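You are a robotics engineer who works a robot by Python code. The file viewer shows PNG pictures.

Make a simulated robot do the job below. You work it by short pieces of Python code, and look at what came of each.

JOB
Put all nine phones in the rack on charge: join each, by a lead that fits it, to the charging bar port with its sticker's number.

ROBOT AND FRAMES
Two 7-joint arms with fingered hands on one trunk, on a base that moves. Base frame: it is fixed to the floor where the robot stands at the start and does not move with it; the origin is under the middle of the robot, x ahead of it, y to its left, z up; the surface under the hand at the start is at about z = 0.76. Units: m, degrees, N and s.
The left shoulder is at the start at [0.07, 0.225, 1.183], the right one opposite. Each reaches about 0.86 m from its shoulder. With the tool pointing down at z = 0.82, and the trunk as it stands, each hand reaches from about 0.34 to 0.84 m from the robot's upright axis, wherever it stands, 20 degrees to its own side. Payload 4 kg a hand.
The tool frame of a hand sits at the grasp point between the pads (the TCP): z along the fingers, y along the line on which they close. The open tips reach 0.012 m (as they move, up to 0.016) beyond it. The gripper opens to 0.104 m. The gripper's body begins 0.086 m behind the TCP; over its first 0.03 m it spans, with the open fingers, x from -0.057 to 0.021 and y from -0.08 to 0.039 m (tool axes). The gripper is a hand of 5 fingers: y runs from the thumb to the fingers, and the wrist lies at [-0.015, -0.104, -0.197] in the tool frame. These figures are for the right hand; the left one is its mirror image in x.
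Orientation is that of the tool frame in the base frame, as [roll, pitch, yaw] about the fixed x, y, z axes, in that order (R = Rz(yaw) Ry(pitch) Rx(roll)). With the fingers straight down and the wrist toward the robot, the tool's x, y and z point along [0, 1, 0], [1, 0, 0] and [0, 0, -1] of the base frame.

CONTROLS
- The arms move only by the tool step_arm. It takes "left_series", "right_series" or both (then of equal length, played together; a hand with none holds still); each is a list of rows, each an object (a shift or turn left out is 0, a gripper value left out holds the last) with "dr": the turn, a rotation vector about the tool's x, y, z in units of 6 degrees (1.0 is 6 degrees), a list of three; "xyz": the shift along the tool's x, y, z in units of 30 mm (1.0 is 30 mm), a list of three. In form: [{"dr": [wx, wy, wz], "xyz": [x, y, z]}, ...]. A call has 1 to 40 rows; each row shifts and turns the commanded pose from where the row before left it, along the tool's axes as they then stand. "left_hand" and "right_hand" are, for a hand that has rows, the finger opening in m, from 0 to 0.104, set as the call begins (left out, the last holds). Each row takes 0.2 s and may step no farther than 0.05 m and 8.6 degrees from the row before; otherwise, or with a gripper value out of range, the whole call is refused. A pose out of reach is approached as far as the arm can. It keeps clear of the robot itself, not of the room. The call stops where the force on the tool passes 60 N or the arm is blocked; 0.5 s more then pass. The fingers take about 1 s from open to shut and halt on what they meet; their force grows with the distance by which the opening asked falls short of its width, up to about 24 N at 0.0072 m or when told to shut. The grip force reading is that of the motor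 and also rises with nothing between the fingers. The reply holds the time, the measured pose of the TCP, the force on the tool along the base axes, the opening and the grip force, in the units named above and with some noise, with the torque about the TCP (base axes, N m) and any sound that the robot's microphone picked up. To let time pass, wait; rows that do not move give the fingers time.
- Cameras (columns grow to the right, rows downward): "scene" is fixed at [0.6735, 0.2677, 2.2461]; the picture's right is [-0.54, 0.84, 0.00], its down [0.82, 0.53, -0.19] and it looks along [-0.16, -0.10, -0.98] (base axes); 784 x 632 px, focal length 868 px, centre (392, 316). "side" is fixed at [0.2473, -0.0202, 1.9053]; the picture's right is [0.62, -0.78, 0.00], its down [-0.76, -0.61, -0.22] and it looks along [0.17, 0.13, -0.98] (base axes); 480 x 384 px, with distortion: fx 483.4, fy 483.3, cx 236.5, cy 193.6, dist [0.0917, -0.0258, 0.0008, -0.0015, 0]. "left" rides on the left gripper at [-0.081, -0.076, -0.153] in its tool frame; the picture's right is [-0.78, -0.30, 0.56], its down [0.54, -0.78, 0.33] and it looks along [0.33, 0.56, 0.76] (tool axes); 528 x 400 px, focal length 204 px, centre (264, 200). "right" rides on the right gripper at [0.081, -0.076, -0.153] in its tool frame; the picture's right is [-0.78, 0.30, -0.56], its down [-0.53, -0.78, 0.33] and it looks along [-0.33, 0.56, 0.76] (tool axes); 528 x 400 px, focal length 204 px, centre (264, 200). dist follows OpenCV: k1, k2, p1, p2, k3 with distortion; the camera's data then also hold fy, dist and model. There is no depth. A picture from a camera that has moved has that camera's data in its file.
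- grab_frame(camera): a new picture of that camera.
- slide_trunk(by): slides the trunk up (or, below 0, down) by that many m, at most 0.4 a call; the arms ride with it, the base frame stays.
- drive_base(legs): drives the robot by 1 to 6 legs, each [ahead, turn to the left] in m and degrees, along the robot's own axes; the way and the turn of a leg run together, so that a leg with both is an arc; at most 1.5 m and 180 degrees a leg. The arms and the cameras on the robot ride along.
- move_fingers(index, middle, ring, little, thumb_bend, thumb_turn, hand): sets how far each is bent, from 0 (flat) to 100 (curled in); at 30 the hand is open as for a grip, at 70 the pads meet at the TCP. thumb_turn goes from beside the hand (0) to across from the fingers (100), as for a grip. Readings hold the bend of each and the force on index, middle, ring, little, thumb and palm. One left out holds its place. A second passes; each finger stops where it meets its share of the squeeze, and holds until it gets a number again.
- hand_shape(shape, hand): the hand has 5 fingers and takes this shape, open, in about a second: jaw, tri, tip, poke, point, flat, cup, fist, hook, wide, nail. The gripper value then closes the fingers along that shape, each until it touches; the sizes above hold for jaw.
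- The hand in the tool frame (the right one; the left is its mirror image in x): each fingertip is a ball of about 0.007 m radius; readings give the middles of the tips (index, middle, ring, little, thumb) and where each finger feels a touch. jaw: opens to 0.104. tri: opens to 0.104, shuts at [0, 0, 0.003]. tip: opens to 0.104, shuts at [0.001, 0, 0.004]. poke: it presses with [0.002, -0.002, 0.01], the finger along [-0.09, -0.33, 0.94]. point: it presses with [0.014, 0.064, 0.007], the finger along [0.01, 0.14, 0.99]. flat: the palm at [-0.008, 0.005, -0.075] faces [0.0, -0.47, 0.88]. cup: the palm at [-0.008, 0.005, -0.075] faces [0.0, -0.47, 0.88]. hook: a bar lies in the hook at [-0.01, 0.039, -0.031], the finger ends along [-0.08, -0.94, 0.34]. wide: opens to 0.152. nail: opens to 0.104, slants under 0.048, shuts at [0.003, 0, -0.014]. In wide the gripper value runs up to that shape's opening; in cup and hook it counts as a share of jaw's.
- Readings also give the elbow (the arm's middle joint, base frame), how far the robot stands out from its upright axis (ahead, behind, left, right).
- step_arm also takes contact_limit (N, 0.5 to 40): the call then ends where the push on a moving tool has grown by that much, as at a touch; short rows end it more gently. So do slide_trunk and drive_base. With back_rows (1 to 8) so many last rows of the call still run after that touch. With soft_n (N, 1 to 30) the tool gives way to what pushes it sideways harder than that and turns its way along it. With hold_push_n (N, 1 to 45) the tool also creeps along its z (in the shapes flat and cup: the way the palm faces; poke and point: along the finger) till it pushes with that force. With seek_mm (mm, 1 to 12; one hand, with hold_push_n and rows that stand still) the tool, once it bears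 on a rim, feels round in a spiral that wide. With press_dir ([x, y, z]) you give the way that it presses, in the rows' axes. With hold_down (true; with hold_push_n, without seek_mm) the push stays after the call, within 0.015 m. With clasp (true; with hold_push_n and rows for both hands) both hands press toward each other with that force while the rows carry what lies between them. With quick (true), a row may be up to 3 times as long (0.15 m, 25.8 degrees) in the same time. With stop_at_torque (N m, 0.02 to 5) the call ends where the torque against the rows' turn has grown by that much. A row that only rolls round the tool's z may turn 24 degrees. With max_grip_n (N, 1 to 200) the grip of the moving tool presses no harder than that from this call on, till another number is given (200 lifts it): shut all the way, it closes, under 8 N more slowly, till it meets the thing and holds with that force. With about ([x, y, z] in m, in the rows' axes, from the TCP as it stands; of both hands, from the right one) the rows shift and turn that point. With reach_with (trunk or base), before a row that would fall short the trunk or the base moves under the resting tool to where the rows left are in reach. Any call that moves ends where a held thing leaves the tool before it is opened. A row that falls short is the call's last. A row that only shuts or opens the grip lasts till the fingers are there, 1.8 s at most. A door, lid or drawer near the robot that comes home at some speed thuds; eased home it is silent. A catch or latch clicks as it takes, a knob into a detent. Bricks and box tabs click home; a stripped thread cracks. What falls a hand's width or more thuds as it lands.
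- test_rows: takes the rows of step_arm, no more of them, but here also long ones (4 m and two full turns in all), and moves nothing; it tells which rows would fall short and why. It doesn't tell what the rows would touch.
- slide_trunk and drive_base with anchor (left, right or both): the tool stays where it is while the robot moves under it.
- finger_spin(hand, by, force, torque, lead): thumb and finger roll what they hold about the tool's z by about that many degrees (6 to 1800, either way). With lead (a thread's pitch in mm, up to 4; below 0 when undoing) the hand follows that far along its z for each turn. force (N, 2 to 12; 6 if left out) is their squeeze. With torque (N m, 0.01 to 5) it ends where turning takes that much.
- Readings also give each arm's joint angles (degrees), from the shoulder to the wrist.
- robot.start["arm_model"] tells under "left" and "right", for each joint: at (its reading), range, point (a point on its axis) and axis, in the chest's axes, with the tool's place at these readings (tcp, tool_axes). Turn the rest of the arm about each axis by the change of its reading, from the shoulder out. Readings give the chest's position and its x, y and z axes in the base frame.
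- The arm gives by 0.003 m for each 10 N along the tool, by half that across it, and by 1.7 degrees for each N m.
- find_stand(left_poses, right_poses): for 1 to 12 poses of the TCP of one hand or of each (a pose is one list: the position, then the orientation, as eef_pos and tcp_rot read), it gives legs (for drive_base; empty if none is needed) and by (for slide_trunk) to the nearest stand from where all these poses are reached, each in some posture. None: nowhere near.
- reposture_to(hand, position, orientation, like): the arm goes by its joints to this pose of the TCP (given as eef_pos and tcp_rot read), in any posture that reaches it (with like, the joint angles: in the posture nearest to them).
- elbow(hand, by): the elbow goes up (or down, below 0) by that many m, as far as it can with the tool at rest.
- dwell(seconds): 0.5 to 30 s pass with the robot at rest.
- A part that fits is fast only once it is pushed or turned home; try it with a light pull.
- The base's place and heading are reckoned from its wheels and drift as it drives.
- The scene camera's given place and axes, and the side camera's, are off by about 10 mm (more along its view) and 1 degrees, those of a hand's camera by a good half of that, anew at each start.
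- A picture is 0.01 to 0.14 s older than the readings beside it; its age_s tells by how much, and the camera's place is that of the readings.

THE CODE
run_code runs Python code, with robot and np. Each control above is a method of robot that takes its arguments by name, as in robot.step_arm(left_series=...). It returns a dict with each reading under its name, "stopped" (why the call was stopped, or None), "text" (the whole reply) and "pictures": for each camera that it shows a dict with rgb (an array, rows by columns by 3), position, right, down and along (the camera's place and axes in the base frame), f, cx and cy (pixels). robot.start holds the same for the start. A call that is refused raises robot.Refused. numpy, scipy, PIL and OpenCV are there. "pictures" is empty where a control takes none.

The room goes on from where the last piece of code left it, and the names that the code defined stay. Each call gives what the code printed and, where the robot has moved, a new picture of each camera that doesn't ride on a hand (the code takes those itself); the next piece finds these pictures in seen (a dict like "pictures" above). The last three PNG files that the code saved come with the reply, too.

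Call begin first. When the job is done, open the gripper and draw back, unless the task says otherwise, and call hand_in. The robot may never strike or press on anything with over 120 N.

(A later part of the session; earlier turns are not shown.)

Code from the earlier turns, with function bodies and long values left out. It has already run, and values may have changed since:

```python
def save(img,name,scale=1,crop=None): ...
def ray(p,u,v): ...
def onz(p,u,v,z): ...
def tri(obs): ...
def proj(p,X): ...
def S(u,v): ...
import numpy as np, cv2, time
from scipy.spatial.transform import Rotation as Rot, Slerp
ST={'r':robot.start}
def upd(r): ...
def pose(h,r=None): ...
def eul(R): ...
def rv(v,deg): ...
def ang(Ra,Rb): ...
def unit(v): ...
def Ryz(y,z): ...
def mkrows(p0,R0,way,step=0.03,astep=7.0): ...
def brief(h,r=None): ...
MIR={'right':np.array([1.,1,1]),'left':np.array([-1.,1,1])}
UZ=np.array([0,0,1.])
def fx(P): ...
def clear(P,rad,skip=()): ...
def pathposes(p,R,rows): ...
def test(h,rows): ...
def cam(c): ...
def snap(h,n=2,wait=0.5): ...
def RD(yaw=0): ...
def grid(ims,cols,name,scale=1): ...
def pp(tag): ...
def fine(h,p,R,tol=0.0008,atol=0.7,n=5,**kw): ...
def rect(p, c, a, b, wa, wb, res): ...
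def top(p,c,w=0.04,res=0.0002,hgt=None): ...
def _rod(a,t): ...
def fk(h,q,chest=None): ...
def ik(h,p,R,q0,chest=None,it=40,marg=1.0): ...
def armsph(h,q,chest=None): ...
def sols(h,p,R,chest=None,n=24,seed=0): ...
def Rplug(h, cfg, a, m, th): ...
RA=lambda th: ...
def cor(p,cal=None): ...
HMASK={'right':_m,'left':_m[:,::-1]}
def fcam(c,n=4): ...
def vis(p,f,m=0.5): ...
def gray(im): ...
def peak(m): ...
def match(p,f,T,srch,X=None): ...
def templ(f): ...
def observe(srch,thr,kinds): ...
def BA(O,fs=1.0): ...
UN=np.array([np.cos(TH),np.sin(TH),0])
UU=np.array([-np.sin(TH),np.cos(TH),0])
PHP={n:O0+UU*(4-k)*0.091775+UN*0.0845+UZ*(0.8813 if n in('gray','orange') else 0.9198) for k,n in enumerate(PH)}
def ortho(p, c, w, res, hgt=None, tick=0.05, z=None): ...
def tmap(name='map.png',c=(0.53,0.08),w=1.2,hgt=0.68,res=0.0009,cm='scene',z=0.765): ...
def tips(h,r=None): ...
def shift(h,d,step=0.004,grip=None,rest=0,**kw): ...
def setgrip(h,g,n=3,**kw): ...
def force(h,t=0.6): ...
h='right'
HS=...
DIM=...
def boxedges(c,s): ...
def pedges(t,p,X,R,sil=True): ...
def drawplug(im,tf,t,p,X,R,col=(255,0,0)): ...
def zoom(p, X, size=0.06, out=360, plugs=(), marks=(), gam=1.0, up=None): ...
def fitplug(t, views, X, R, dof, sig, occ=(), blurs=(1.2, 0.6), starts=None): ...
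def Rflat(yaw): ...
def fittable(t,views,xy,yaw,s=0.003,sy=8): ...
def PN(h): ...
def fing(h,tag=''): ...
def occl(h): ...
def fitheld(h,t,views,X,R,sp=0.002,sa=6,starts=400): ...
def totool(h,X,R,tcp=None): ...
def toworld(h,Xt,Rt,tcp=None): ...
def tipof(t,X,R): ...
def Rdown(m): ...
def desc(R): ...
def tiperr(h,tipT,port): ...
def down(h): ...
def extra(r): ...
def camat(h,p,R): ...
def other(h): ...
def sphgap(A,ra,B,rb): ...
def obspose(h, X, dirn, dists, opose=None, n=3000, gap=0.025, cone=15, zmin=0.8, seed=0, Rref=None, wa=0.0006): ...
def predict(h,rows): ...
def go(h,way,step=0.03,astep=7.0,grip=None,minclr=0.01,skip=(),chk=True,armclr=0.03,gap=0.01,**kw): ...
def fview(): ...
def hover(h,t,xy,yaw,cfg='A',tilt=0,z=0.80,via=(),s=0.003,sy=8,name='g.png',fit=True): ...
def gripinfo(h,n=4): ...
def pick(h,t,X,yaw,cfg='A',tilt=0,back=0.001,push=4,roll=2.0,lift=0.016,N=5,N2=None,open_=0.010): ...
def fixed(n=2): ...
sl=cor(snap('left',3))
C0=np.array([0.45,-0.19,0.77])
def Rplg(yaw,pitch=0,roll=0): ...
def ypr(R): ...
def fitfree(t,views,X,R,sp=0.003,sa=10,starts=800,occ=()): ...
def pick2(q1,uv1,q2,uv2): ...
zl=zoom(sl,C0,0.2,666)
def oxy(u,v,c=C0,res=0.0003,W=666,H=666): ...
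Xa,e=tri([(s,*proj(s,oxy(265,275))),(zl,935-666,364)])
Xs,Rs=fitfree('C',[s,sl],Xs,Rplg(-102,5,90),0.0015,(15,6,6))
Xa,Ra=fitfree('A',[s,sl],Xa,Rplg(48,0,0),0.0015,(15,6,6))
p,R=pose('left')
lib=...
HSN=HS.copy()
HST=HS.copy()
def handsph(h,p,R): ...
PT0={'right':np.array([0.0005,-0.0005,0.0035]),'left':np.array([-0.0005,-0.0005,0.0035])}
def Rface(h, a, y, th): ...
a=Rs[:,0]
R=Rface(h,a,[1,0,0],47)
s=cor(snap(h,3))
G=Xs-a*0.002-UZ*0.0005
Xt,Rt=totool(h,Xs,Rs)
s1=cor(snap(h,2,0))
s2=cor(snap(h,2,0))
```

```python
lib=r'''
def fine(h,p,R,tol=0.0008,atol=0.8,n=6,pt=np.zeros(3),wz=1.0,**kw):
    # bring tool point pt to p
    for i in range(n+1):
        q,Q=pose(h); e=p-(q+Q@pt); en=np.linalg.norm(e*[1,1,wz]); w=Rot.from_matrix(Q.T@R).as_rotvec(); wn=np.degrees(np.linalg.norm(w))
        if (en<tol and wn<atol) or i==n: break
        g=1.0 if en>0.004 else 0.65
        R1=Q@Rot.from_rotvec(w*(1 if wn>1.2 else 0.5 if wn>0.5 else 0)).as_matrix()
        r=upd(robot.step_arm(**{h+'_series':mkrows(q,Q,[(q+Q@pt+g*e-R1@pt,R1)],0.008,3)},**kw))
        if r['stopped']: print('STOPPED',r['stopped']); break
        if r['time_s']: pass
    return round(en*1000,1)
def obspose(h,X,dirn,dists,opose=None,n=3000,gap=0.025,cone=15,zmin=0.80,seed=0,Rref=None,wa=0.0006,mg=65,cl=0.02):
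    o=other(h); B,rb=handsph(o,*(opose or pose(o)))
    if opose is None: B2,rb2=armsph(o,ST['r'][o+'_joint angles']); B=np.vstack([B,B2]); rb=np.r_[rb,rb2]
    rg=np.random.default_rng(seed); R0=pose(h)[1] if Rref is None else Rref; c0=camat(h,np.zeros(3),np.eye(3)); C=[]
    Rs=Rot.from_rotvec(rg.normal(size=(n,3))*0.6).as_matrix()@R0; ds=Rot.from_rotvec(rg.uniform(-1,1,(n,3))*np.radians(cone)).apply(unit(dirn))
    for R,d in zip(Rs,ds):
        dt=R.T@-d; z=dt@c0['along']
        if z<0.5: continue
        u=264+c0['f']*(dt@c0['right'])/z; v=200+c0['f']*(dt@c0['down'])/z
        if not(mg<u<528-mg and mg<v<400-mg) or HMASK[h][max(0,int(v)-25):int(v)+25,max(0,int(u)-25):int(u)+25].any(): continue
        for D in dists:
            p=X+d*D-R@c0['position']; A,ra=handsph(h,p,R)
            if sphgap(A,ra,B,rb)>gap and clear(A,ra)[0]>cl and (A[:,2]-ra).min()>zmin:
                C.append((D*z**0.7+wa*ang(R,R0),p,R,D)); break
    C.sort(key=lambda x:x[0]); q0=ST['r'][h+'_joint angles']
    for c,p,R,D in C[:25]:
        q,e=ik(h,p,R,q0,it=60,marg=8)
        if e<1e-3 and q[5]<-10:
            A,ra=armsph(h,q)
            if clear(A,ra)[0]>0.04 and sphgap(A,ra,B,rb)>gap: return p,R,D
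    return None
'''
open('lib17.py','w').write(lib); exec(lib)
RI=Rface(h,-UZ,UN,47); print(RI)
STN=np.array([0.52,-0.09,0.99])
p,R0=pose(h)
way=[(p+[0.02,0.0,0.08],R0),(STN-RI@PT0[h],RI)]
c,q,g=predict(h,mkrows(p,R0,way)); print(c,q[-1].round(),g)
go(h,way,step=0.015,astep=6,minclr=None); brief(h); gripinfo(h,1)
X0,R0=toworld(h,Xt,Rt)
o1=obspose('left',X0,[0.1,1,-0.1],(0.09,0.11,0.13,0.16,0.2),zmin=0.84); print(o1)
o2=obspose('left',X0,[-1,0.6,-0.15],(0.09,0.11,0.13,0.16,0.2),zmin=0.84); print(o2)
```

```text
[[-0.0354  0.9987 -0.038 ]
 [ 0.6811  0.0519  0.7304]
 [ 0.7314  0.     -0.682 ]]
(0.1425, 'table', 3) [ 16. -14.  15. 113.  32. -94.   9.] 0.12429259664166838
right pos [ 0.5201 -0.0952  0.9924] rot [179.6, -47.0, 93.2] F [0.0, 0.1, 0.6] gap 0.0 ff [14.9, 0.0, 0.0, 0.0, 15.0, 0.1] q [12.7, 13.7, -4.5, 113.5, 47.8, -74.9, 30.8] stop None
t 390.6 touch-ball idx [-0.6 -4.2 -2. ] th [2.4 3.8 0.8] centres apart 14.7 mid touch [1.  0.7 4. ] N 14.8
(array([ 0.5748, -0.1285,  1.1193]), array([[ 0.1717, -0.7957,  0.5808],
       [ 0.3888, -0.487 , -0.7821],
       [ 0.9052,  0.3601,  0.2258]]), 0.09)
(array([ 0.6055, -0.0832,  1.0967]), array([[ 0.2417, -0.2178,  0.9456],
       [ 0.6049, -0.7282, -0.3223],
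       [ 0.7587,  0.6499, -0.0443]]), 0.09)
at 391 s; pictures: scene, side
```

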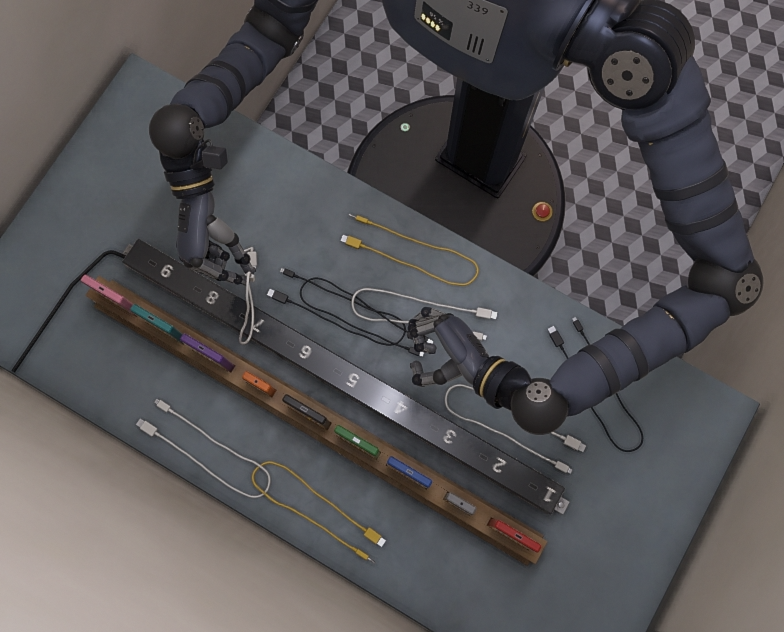

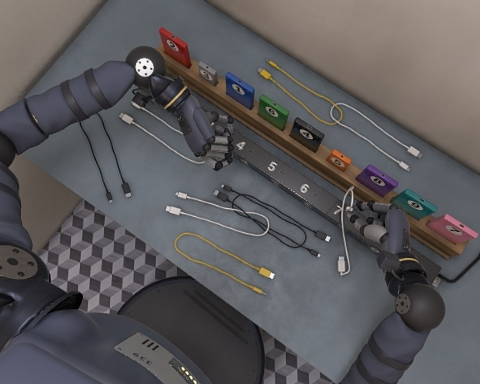

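```python
o1=obspose('left',X0,[-0.15,1,-0.15],(0.13,0.16,0.2),zmin=0.84,cone=6,gap=0.035)
o2=obspose('left',X0,[-1,0.7,-0.2],(0.12,0.14,0.16,0.2),zmin=0.84,cone=6,gap=0.035,Rref=o1[1]); print(o1[2],o2[2],ang(o1[1],o2[1]))
go('left',[(o1[0]+[-0.02,0.15,0],o1[1]),(o1[0],o1[1])],step=0.025); v1=cor(snap('left',3))
go('left',(o2[0],o2[1]),step=0.02); v2=cor(snap('left',3)); brief('left')
X0,R0=toworld(h,Xt,Rt)
grid([zoom(v,X0,0.06,500,[('C',X0,R0)],gam=0.8) for v in (v1,v2)]+[v2],3,'g.png')
```

```text
0.13 0.12 47.93396554413292
left pos [ 0.5278 -0.1114  1.1019] rot [79.4, -43.1, 53.9] F [-0.9, -0.6, 0.1] gap 0.0302 ff [0.0, 0.1, 0.0, 0.0, 0.0, 0.1] q [15.3, -0.9, -25.4, 90.5, 127.4, -45.9, -155.9] stop None
at 397 s; pictures: scene, side, g.png
```

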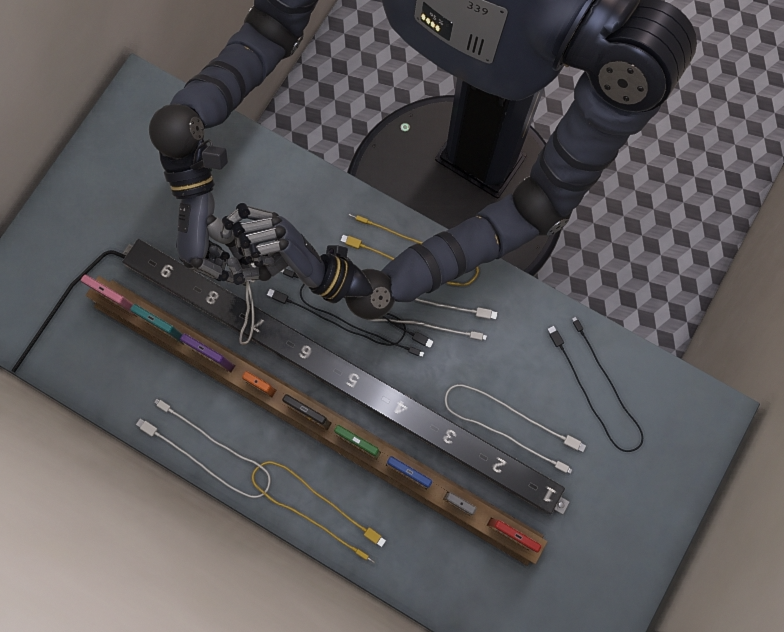

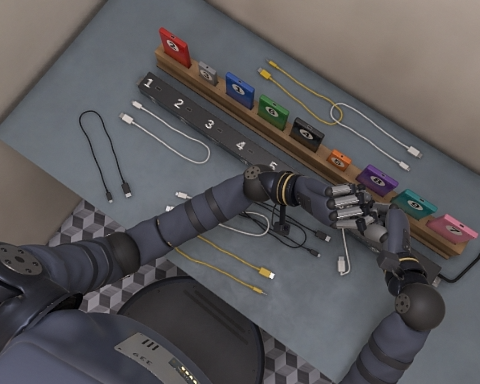

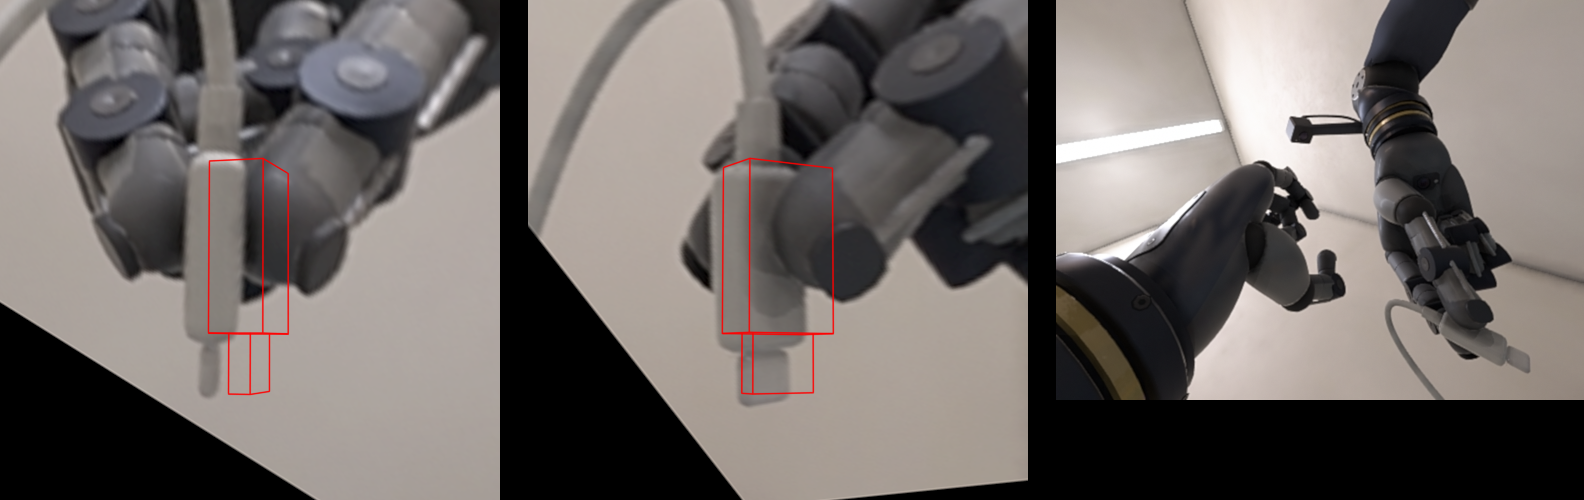

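```python
DIM['C']=((0.022,0.0118,0.0064),(0.0065,0.0082,0.0024))
X1,R1=fitheld(h,'C',[v1,v2],X0+[0.003,0.001,-0.001],rv(UZ,10)@R0,0.0015,6,starts=1200); print(desc(R1),totool(h,X1,R1)[0],X1-X0)
grid([zoom(v,X1,0.045,600,[('C',X1,R1)],gam=0.8) for v in (v1,v2)],2,'g.png')
```

```text
tilt n 3.0 u -5.2 yaw 9.8 [-0.0028  0.0031  0.0064] [ 0.0046 -0.0011 -0.0006]
at 397 s; pictures: g.png
```

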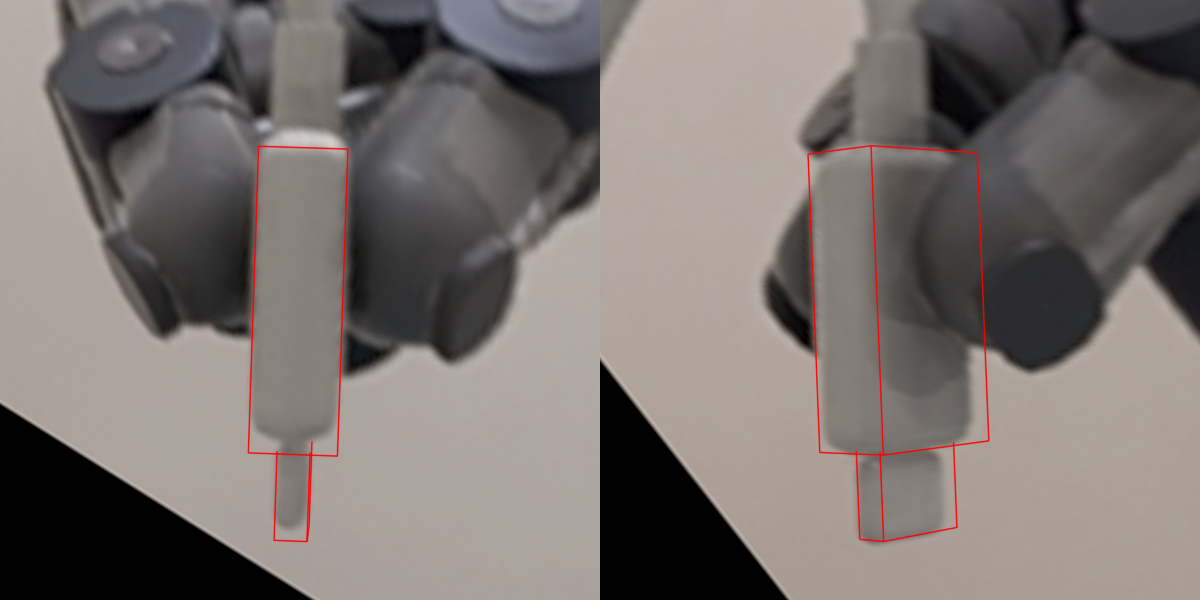

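```python
lib=r'''
RAD={'A':(0.0014,0.0003),'C':(0.0014,0.0009),'M':(0.0013,0.0005),'R':(0.0014,0.0012)}
def pedges(t,p,X,R,sil=True):
    B,M=DIM[t]; o=R.T@(p['position']-X); out=[]
    for k,(c,s) in enumerate((([0,0,0],np.array(B)),([B[0]/2+M[0]/2,0,0],np.array(M)))):
        r=RAD[t][k]; c=np.array(c,float)
        for p0,p1,n1,n2 in boxedges(c,s-2*r):
            v1,v2=n1@(o-p0)>r,n2@(o-p0)>r
            if k==1 and max(p0[0],p1[0])<B[0]/2+r+1e-5: continue
            if v1!=v2:
                n=unit(np.cross(p1-p0,o-p0)); n*=np.sign(n@(n1+n2)); e=unit(p1-p0)*r*0.4; out.append((p0+n*r-e,p1+n*r+e,k))
    return out
def Rgoal(Rw,tu=0,tn=0):
    # upright plug frame nearest to Rw
    m=UN*np.sign(Rw[:,2]@UN); return rv(UN,tu)@rv(UU,-tn)@Rdown(m)
def handfor(Rt,Rg): return Rg@Rt.T
'''
open('lib18.py','w').write(lib); exec(lib)
DIM['C']=((0.022,0.0118,0.0064),(0.0065,0.0082,0.0024))
X1,R1=fitheld(h,'C',[v1,v2],X1,R1,0.001,4,starts=600); print(desc(R1),totool(h,X1,R1)[0])
grid([zoom(v,X1,0.045,500,[('C',X1,R1)],list(tips(h)[[0,4]]),gam=0.8) for v in (v1,v2)],2,'g.png')
Xt,Rt=totool(h,X1,R1); tipT=tipof('C',Xt,Rt)
Rg=Rgoal(R1,-2); print(desc(Rg)); RI=handfor(Rt,Rg); tgt=PHP['teal']
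A,ra=handsph(h,tgt-UZ*0.0065-RI@tipT,RI); print(clear(A,ra),clear(A[2:],ra[2:]))
go('left',[(o1[0],o1[1]),(o1[0]+[-0.02,0.12,0],o1[1])],step=0.025)
go(h,[(tgt+UZ*0.03-RI@tipT,RI),(tgt+UZ*0.007-RI@tipT,RI)],step=0.015,minclr=0.002); print(fine(h,tgt+UZ*0.006,RI,0.001,pt=tipT)); brief(h); gripinfo(h,1)
oa=obspose('left',tgt+UZ*0.01,[-0.25,1,0.3],(0.11,0.13,0.15,0.18,0.22),zmin=0.84,cone=6,gap=0.03,n=5000); print(oa)
ob=obspose('left',tgt+UZ*0.01,[-1,0.7,0.25],(0.11,0.13,0.15,0.18,0.22),zmin=0.84,cone=6,gap=0.03,n=5000); print(ob)
```

```text
tilt n 3.1 u -5.4 yaw 10.9 [-0.0024  0.003   0.007 ]
tilt n 0.0 u -2.0 yaw -0.0
(0.0034, 'phones', 8) (0.0034, 'phones', 6)
1.1
right pos [ 0.6433 -0.1989  0.9493] rot [-176.2, -50.4, 78.8] F [0.4, 0.6, -1.0] gap 0.0 ff [15.5, 0.1, 0.0, 0.0, 15.6, 0.1] q [25.2, 16.3, 1.9, 82.5, 53.7, -65.1, 20.6] stop None
t 406.9 touch-ball idx [ 0.2 -5.2  0.1] th [1.  4.6 0.4] centres apart 15.2 mid touch [-0.2  0.4  4. ] N 15.5
None
None
at 407 s; pictures: scene, side, g.png
```

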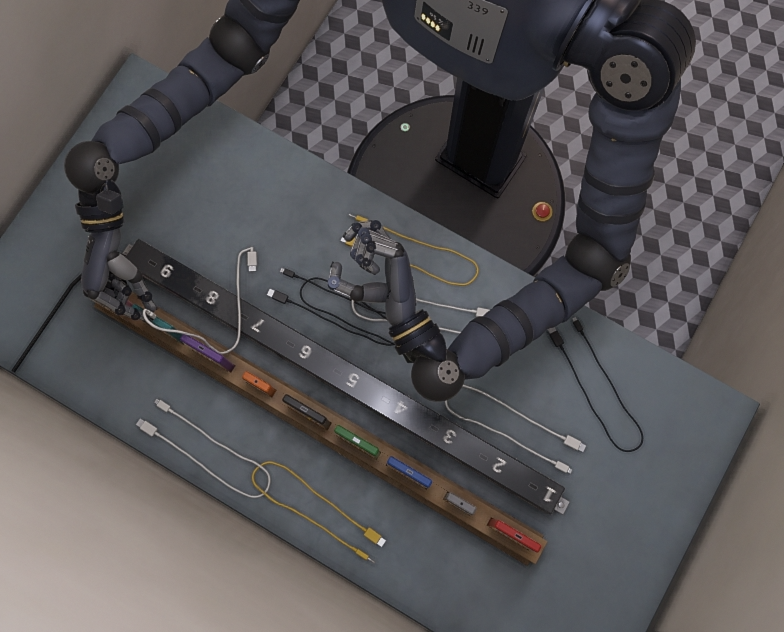

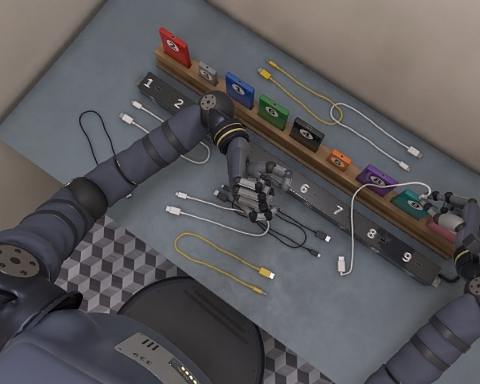

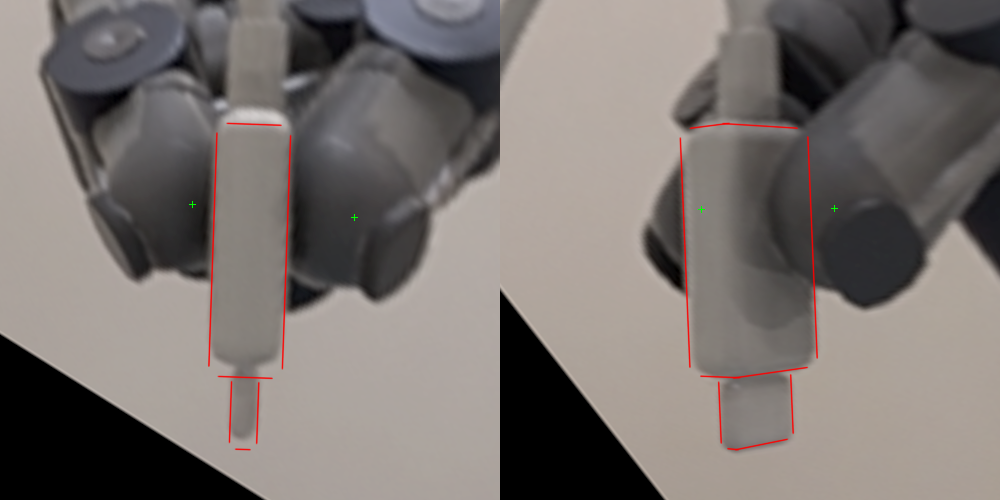

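```python
lib=r'''
def obspose(h,X,dirn,dists,opose=None,n=4000,gap=0.025,cone=10,zmin=0.80,seed=0,Rref=None,wa=0.0003,mg=55,cl=0.02,sd=0.7,extra=None):
    o=other(h); B,rb=handsph(o,*(opose or pose(o)))
    if opose is None: B2,rb2=armsph(o,ST['r'][o+'_joint angles']); B=np.vstack([B,B2]); rb=np.r_[rb,rb2]
    if extra is not None: B=np.vstack([B,extra[0]]); rb=np.r_[rb,extra[1]]
    rg=np.random.default_rng(seed); R0=pose(h)[1] if Rref is None else Rref; c0=camat(h,np.zeros(3),np.eye(3)); C=[]
    Rs=Rot.from_rotvec(rg.normal(size=(n,3))*sd).as_matrix()@R0; ds=Rot.from_rotvec(rg.uniform(-1,1,(n,3))*np.radians(cone)).apply(unit(dirn))
    sh=fk(h,ST['r'][h+'_joint angles'])[2][1]
    for R,d in zip(Rs,ds):
        dt=R.T@-d; z=dt@c0['along']
        if z<0.5: continue
        u=264+c0['f']*(dt@c0['right'])/z; v=200+c0['f']*(dt@c0['down'])/z
        if not(mg<u<528-mg and mg<v<400-mg) or HMASK[h][max(0,int(v)-25):int(v)+25,max(0,int(u)-25):int(u)+25].any(): continue
        for D in dists:
            p=X+d*D-R@c0['position']; A,ra=handsph(h,p,R)
            if np.linalg.norm(A[14]-sh)<0.63 and sphgap(A,ra,B,rb)>gap and clear(A,ra)[0]>cl and (A[:,2]-ra).min()>zmin:
                C.append((D*z**0.7+wa*ang(R,R0),p,R,D)); break
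    C.sort(key=lambda x:x[0]); q0=ST['r'][h+'_joint angles']
    for c,p,R,D in C[:60]:
        q,e=ik(h,p,R,q0,it=40,marg=5)
        if e<1e-3 and q[5]<-5:
            A,ra=armsph(h,q)
            if clear(A,ra)[0]>0.04 and sphgap(A,ra,B,rb)>gap: return p,R,D
    print('no pose among',len(C)); return None
'''
open('lib19.py','w').write(lib); exec(lib)
Rr=Rplug('left','A',-UZ,rv(UZ,-40)@-UN,70)
DS=(0.11,0.13,0.15,0.18,0.22,0.26,0.3)
oa=obspose('left',tgt+UZ*0.01,[-0.3,1,0.3],DS,zmin=0.84,Rref=Rr); print(oa)
ob=obspose('left',tgt+UZ*0.01,[-1,0.6,0.25],DS,zmin=0.84,Rref=Rr); print(ob)
brief('left')
```

```text
(array([ 0.7526, -0.1961,  1.0157]), array([[ 0.3165, -0.1883,  0.9297],
       [ 0.2178, -0.9395, -0.2644],
       [ 0.9232,  0.2862, -0.2564]]), 0.11)
(array([ 0.7457, -0.1955,  1.015 ]), array([[ 0.4161,  0.0025,  0.9093],
       [ 0.3827, -0.9076, -0.1726],
       [ 0.8249,  0.4198, -0.3786]]), 0.11)
left pos [0.4371 0.0116 1.0904] rot [30.7, -77.4, 70.6] F [0.4, -0.4, -0.9] gap 0.0302 ff [0.0, 0.0, 0.0, 0.0, 0.0, 0.1] q [23.9, 19.0, -21.4, 90.8, 129.7, -90.6, -164.6] stop None
at 407 s; pictures: none, as the robot has not moved
```

```python
oa=obspose('left',tgt+UZ*0.01,[-0.45,1,0.4],(0.17,0.2),zmin=0.86,Rref=Rr,cone=5); ob=obspose('left',tgt+UZ*0.01,[-1,0.35,0.3],(0.15,0.18),zmin=0.86,Rref=Rr,cone=5)
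print(oa,ob)
go('left',[([0.55,0.05,1.1],Rr),(oa[0]+[-0.03,0.08,0.04],oa[1]),(oa[0],oa[1])],step=0.025); va=cor(snap('left',3))
go('left',(ob[0],ob[1]),step=0.02); vb=cor(snap('left',3))
X0,R0=toworld(h,Xt,Rt)
def rim(c,w,t): return [c+UU*a*w/2+UN*b*t/2 for a in(-1,1) for b in(-1,1)]
grid([zoom(v,tgt+UZ*0.012,0.055,600,[('C',X0,R0)],rim(tgt,0.0108,0.005),gam=0.8) for v in (va,vb)],2,'g.png')
```

```text
(array([ 0.7213, -0.1657,  1.0757]), array([[ 0.2304, -0.4132,  0.881 ],
       [ 0.2109, -0.8626, -0.4598],
       [ 0.95  ,  0.2917, -0.1116]]), 0.17) (array([ 0.6697, -0.2201,  1.0495]), array([[ 0.2932, -0.1396,  0.9458],
       [ 0.4789, -0.8348, -0.2717],
       [ 0.8275,  0.5326, -0.1779]]), 0.15)
Traceback (most recent call last):
  File "code50", line 5, in <module>
    go('left',(ob[0],ob[1]),step=0.02); vb=cor(snap('left',3))
    ~~^^^^^^^^^^^^^^^^^^^^^^^^^^^^^^^^
RuntimeError: left hand would fall short: row 4 (row 4: the arm would meet the robot's body; short by 0.009 m and 3.0 degrees; another posture of the arm reaches the last pose; with reach_with the robot looks for a place from which the rows are in reach)
at 412 s; pictures: scene, side
```

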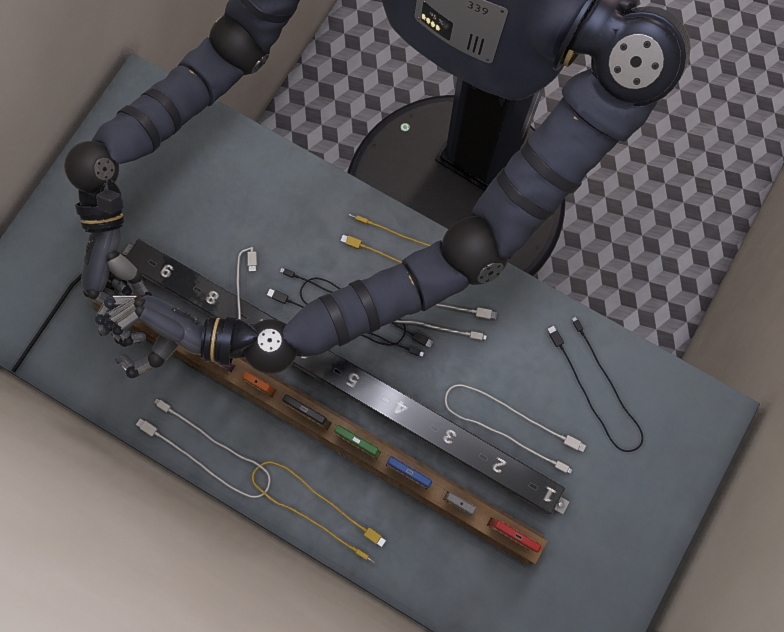

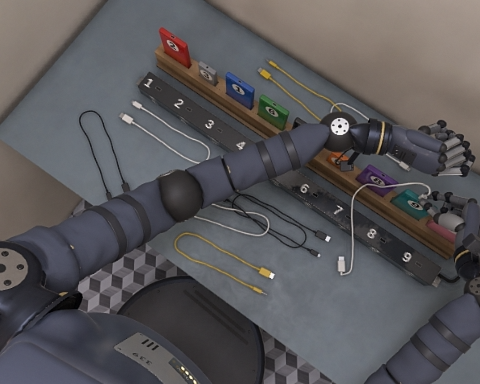

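```python
go('left',(ob[0]+[-0.015,0.04,0.0],ob[1]),step=0.02); vb=cor(snap('left',3))
X0,R0=toworld(h,Xt,Rt)
def rim(c,w,t): return [c+UU*a*w/2+UN*b*t/2 for a in(-1,1) for b in(-1,1)]
grid([zoom(v,tgt+UZ*0.012,0.055,600,[('C',X0,R0)],rim(tgt,0.0108,0.005),gam=0.8) for v in (va,vb)],2,'g.png')
```

```text
at 414 s; pictures: scene, side, g.png
```

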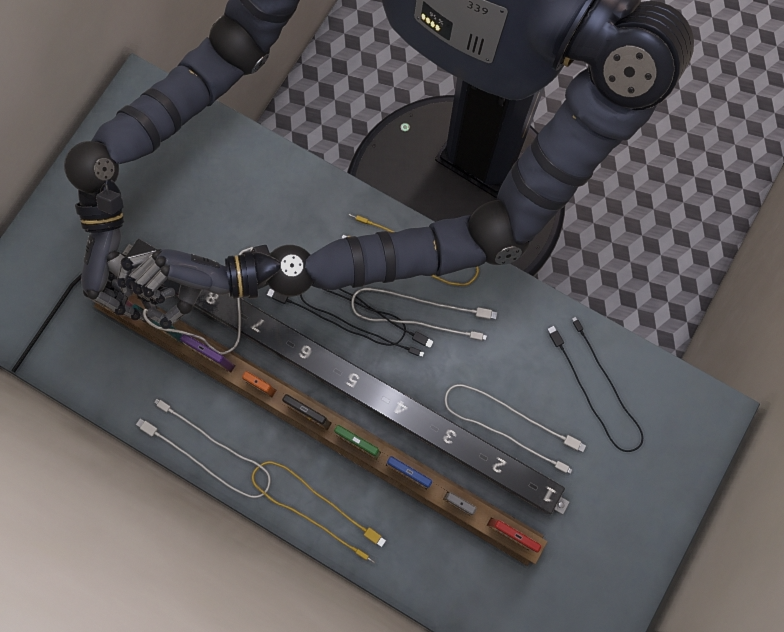

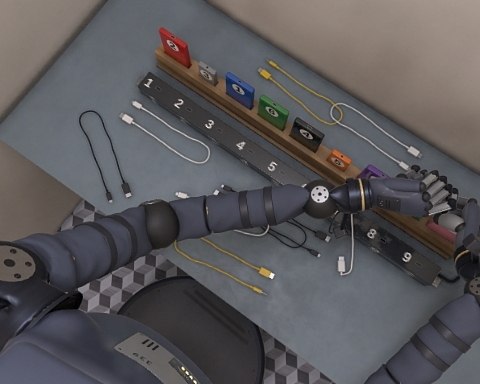

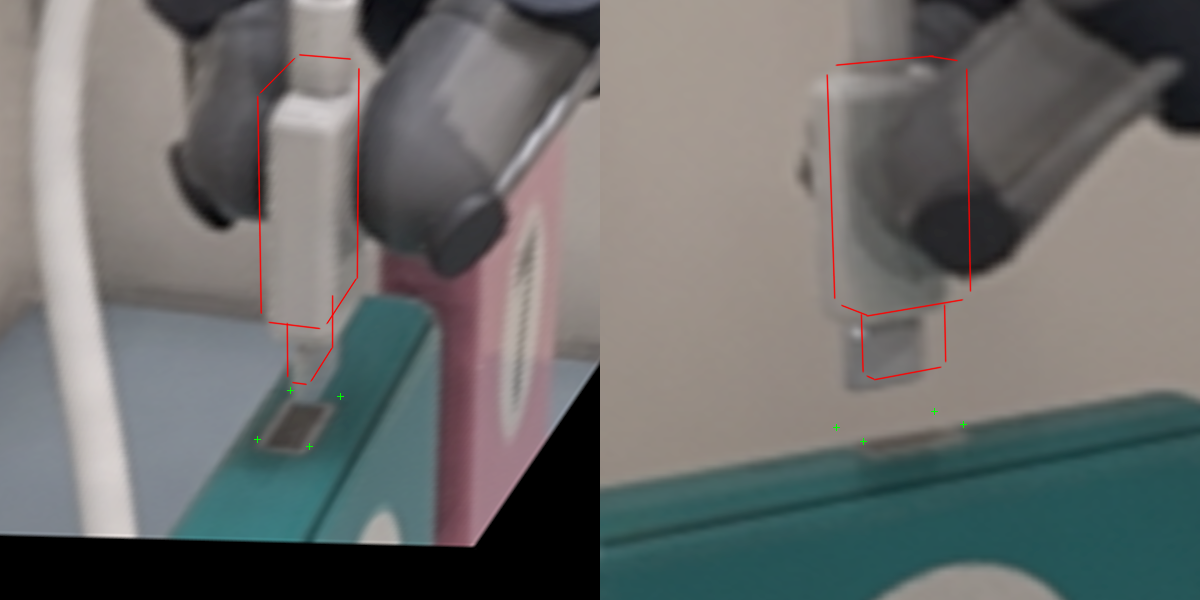

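```python
lib=r'''
def reg(v,Xtrue,Xseen):
    # shift camera so that the ray to Xseen meets Xtrue
    d=unit(Xseen-v['position']); e=Xtrue-Xseen; e=e-d*(e@d); w=dict(v); w['position']=v['position']+e; return w
def zpt(q,u,v,X): o,d=ray(q,u,v); return o+d*np.linalg.norm(X-o)
'''
open('lib20.py','w').write(lib); exec(lib)
za,zb=[zoom(v,tgt+UZ*0.012,0.055,600) for v in (va,vb)]
wa_=reg(va,tgt,zpt(za,298,427,tgt)); wb_=reg(vb,tgt,zpt(zb,310,443,tgt))
X1,R1=fitheld(h,'C',[wa_,wb_],X0+UU*0.002,R0,0.0012,4,starts=1000); print(desc(R1),(fx(tipof('C',X1,R1))-fx(tgt))*1000, tiperr(h,tipT,tgt))
grid([zoom(v,tgt+UZ*0.012,0.055,500,[('C',X1,R1)],rim(tgt,0.0108,0.005),gam=0.8) for v in (wa_,wb_)],2,'g.png')
```

```text
tilt n 0.6 u -1.8 yaw -1.3 [[-1.9148  0.2359  4.8013]] [-1.1  0.1  5.4]
at 414 s; pictures: g.png
```

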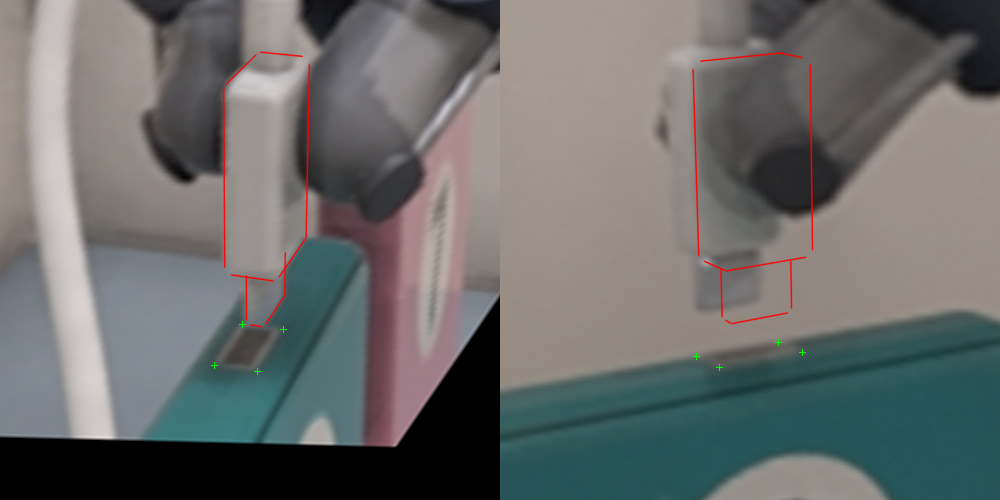

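```python
def tri_reg(items):
    # items: (view, zoomcam, port_uv, point_uv)
    obs=[]
    for v,z,pu,tu,port in items:
        zz=reg(z,port,zpt(z,*pu,port)); obs.append((zz,*tu))
    return tri(obs)
Xtip,e=tri_reg([(va,za,(298,427),(313,383),tgt),(vb,zb,(310,443),(283,383),tgt)]); print((fx(Xtip)-fx(tgt))*1000,e*1000)
tipT=pose(h)[1].T@(Xtip-pose(h)[0]); print(tipT)
RI=pose(h)[1]
print(fine(h,tgt+UZ*0.003,RI,0.0006,pt=tipT,wz=0.3,n=8),tiperr(h,tipT,tgt))
r=shift(h,[0,0,-0.010],0.001,contact_limit=2.5); fing(h,'down'); print(tiperr(h,tipT,tgt))
vb=cor(snap('left',3)); save(zoom(vb,tgt+UZ*0.012,0.055,500,gam=0.8),'g.png'); fing(h)
```

```text
[[-2.7461  4.5281  7.0255]] [0.0046 0.0046]
[-0.0125  0.0014  0.0198]
1.2 [-0.5  1.1  3.2]
down t 420.4 gap 0.0 ff [15.3, 0.0, 0.1, 0.1, 15.1, 0.0] F [0.1, 0.6, -0.2] tips [0.0001, 0.0082, 0.0044] [-0.0023, -0.0072, 0.0037] touch [[0.0003, 0.0044, 0.0032], None, None, None, [-0.0008, -0.003, 0.0037]] pos [0.6442, -0.2046, 0.9403] stop stopped in row 8 (right hand): the force on the tool changed by as much as was asked; the commanded pose now lies on the row's line, as far along as the tool got []
[-2.2 -1.2 -1.8]
 t 421.0 gap 0.0 ff [16.4, 0.1, 0.0, 0.0, 16.1, 0.2] F [1.3, 0.1, -0.2] tips [0.0001, 0.0082, 0.0044] [-0.0013, -0.0065, 0.0032] touch [[0.0003, 0.0037, 0.0037], None, None, None, [-0.0001, -0.0029, 0.0037]] pos [0.6443, -0.2046, 0.9402] stop None []
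at 421 s; pictures: scene, side, g.png
```

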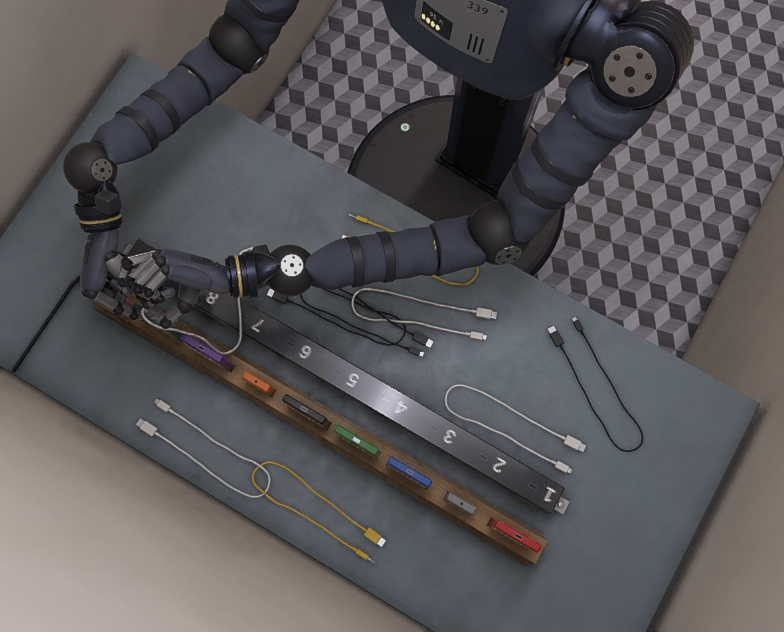

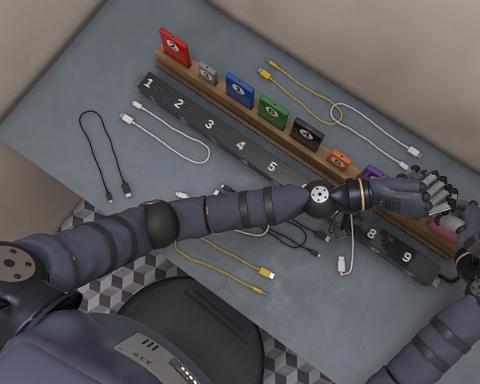

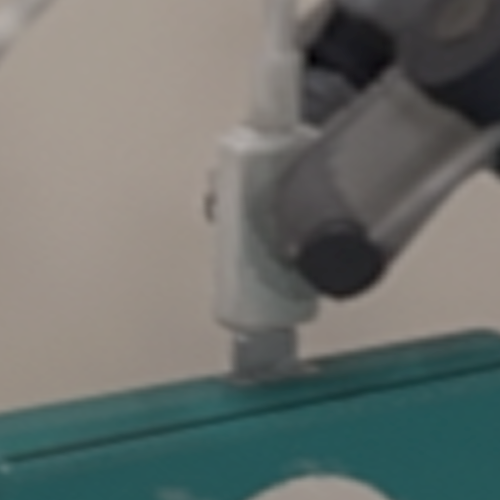

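```python
r=setgrip(h,0.0,3,hold_push_n=8,seek_mm=4,press_dir=down(h),max_grip_n=22); fing(h,'seek'); print(extra(r)); print(tiperr(h,tipT,tgt))
vb=cor(snap('left',3)); save(zoom(vb,tgt+UZ*0.012,0.055,500,gam=0.8),'g.png'); fing(h)
```

```text
seek t 437.8 gap 0.0 ff [24.2, 0.0, 0.0, 0.0, 23.8, 0.0] F [0.2, 0.2, 5.6] tips [0.0021, 0.0071, 0.0037] [-0.0013, -0.0065, 0.0032] touch [[0.0005, 0.0045, 0.0034], None, None, None, [0.0, -0.0037, 0.0037]] pos [0.6468, -0.2089, 0.9349] stop None []
{'stopped': None, "right joints allow a turn about the tool's z of": [120.0, -70.0], 'the right tool went since the first touch': [0.0022, -0.0047, -0.0041]}
[ 0.3 -5.3 -7. ]
 t 438.3 gap 0.0 ff [24.3, 0.0, 0.0, 0.0, 23.7, 0.0] F [0.3, 0.3, 5.3] tips [0.0021, 0.0071, 0.0037] [-0.0013, -0.0065, 0.0032] touch [[0.0014, 0.004, 0.0042], None, None, None, [0.0003, -0.0027, 0.0035]] pos [0.6467, -0.209, 0.935] stop None []
at 438 s; pictures: scene, side, g.png
```

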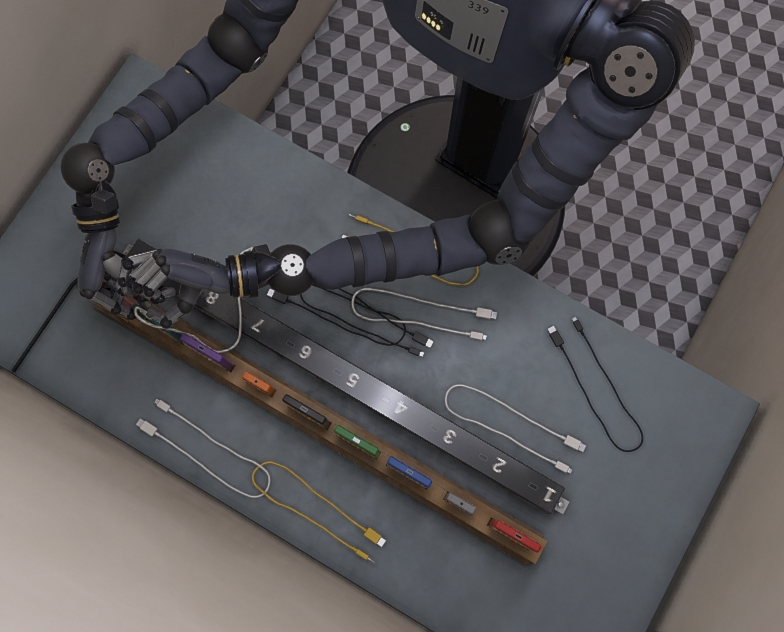

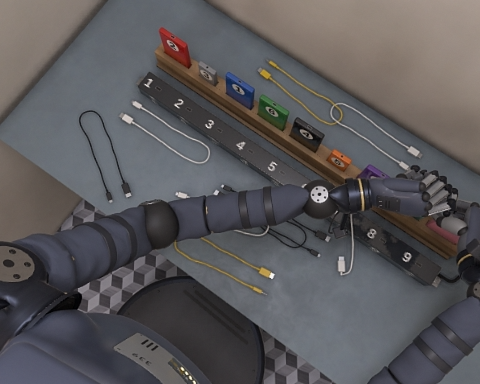

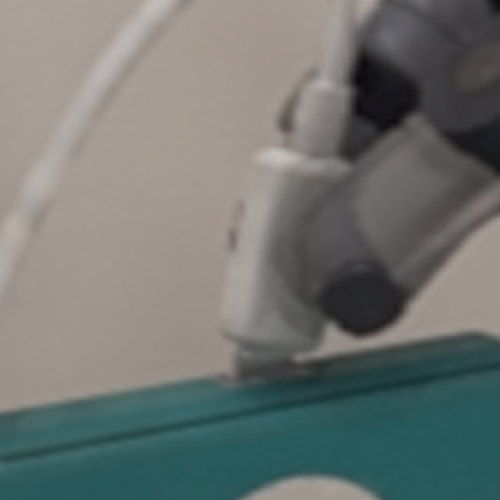

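```python
r=shift(h,UU*0.0045,0.0008,hold_push_n=4,press_dir=down(h),rest=2); fing(h,'upright'); print(extra(r),tiperr(h,tipT,tgt))
v1=cor(snap('left',3))
r=setgrip(h,0.0,8,hold_push_n=9,press_dir=down(h)); fing(h,'push'); print(extra(r),tiperr(h,tipT,tgt))
v2=cor(snap('left',3))
grid([zoom(v,tgt+UZ*0.012,0.055,500,gam=0.8) for v in (v1,v2)],2,'g.png')
```

```text
upright t 440.1 gap 0.0 ff [24.1, 0.0, 0.1, 0.0, 23.8, 0.0] F [-0.3, -2.2, 4.0] tips [0.0021, 0.0071, 0.0037] [-0.0013, -0.0065, 0.0032] touch [[0.0014, 0.0035, 0.0046], None, None, None, [0.0003, -0.003, 0.0037]] pos [0.6469, -0.2063, 0.9356] stop None []
{'stopped': None, "right joints allow a turn about the tool's z of": [120.0, -70.0]} [ 0.5 -2.8 -6.4]
push t 442.4 gap 0.0 ff [24.8, 0.0, 0.1, 0.0, 24.4, 0.1] F [-0.4, -2.1, 8.5] tips [0.0021, 0.0071, 0.0037] [-0.0013, -0.0065, 0.0032] touch [[0.0012, 0.0036, 0.004], None, None, None, [-0.0004, -0.0032, 0.0044]] pos [0.647, -0.2058, 0.9355] stop None []
{'stopped': None, "right joints allow a turn about the tool's z of": [120.0, -70.0]} [ 0.8 -2.3 -6.5]
at 443 s; pictures: scene, side, g.png
```

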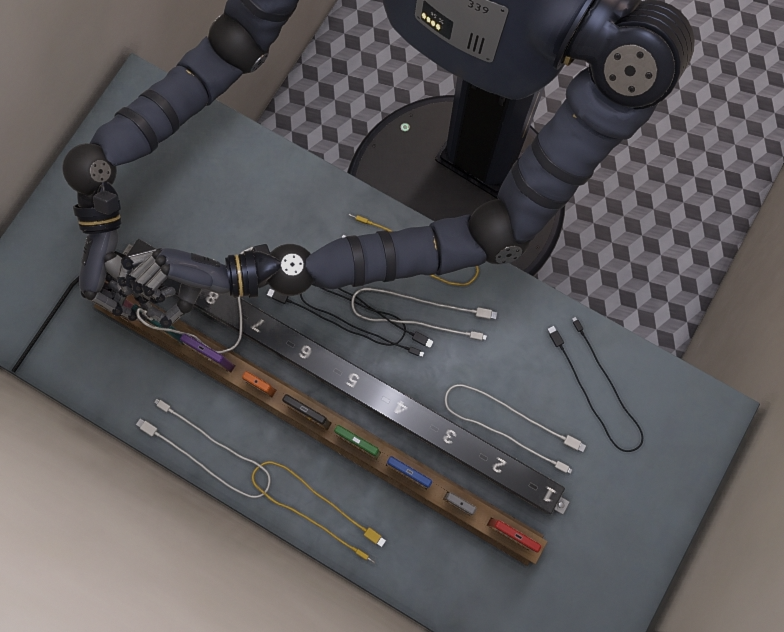

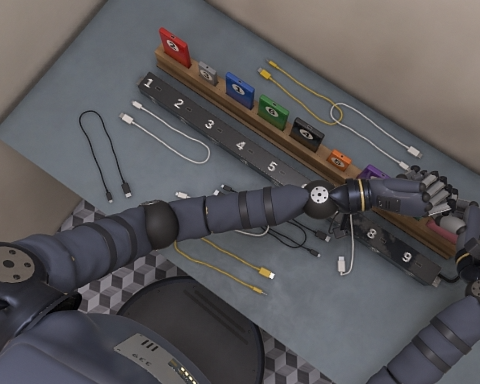

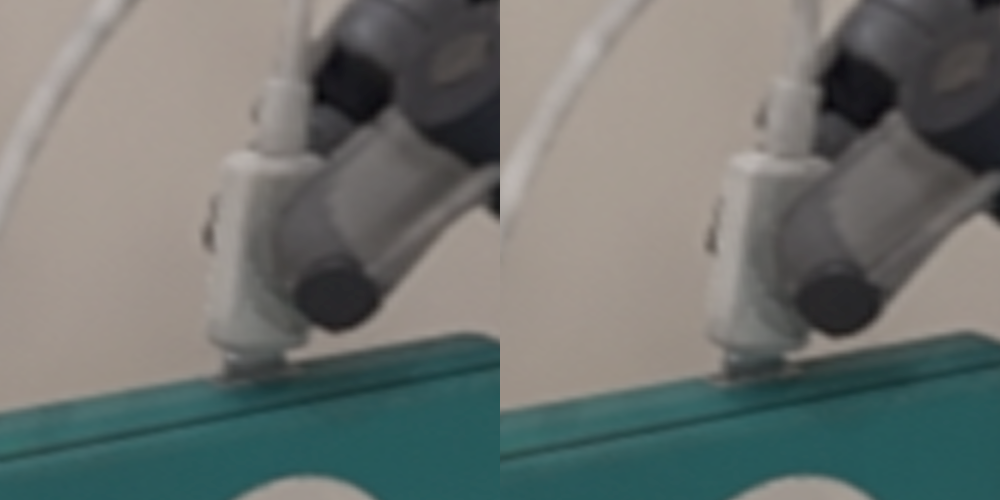

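```python
r=setgrip(h,0.0,4,hold_push_n=2,press_dir=down(h)); fing(h)
v2=cor(snap('left',3))
oc=obspose('left',tgt+UZ*0.01,[-0.12,1,0.35],(0.13,0.15,0.17),zmin=0.86,Rref=oa[1],cone=4,gap=0.04); print(oc)
go('left',[(oa[0],oa[1]),(oc[0],oc[1])],step=0.02); v1=cor(snap('left',3))
grid([zoom(v,tgt+UZ*0.01,0.045,700,[],rim(tgt,0.0108,0.005),gam=0.8) for v in (v1,v2)],2,'g.png'); fing(h)
```

```text
t 443.9 gap 0.0 ff [23.8, 0.1, 0.1, 0.0, 23.5, 0.0] F [0.0, -1.3, 2.5] tips [0.0021, 0.0071, 0.0037] [-0.0013, -0.0065, 0.0032] touch [[0.0013, 0.0043, 0.0041], None, None, None, [0.0005, -0.002, 0.003]] pos [0.6467, -0.2063, 0.9367] stop None []
(array([ 0.7516, -0.1602,  1.0377]), array([[ 0.3677, -0.4022,  0.8385],
       [ 0.1707, -0.8571, -0.486 ],
       [ 0.9142,  0.3218, -0.2465]]), 0.17)
 t 446.7 gap 0.0 ff [24.0, 0.0, 0.0, 0.1, 23.8, 0.1] F [0.3, -0.8, 3.0] tips [0.0021, 0.0071, 0.0037] [-0.0013, -0.0065, 0.0032] touch [[0.0014, 0.0041, 0.0038], None, None, None, [0.0001, -0.003, 0.0043]] pos [0.6467, -0.2059, 0.9367] stop None []
at 447 s; pictures: scene, side, g.png
```

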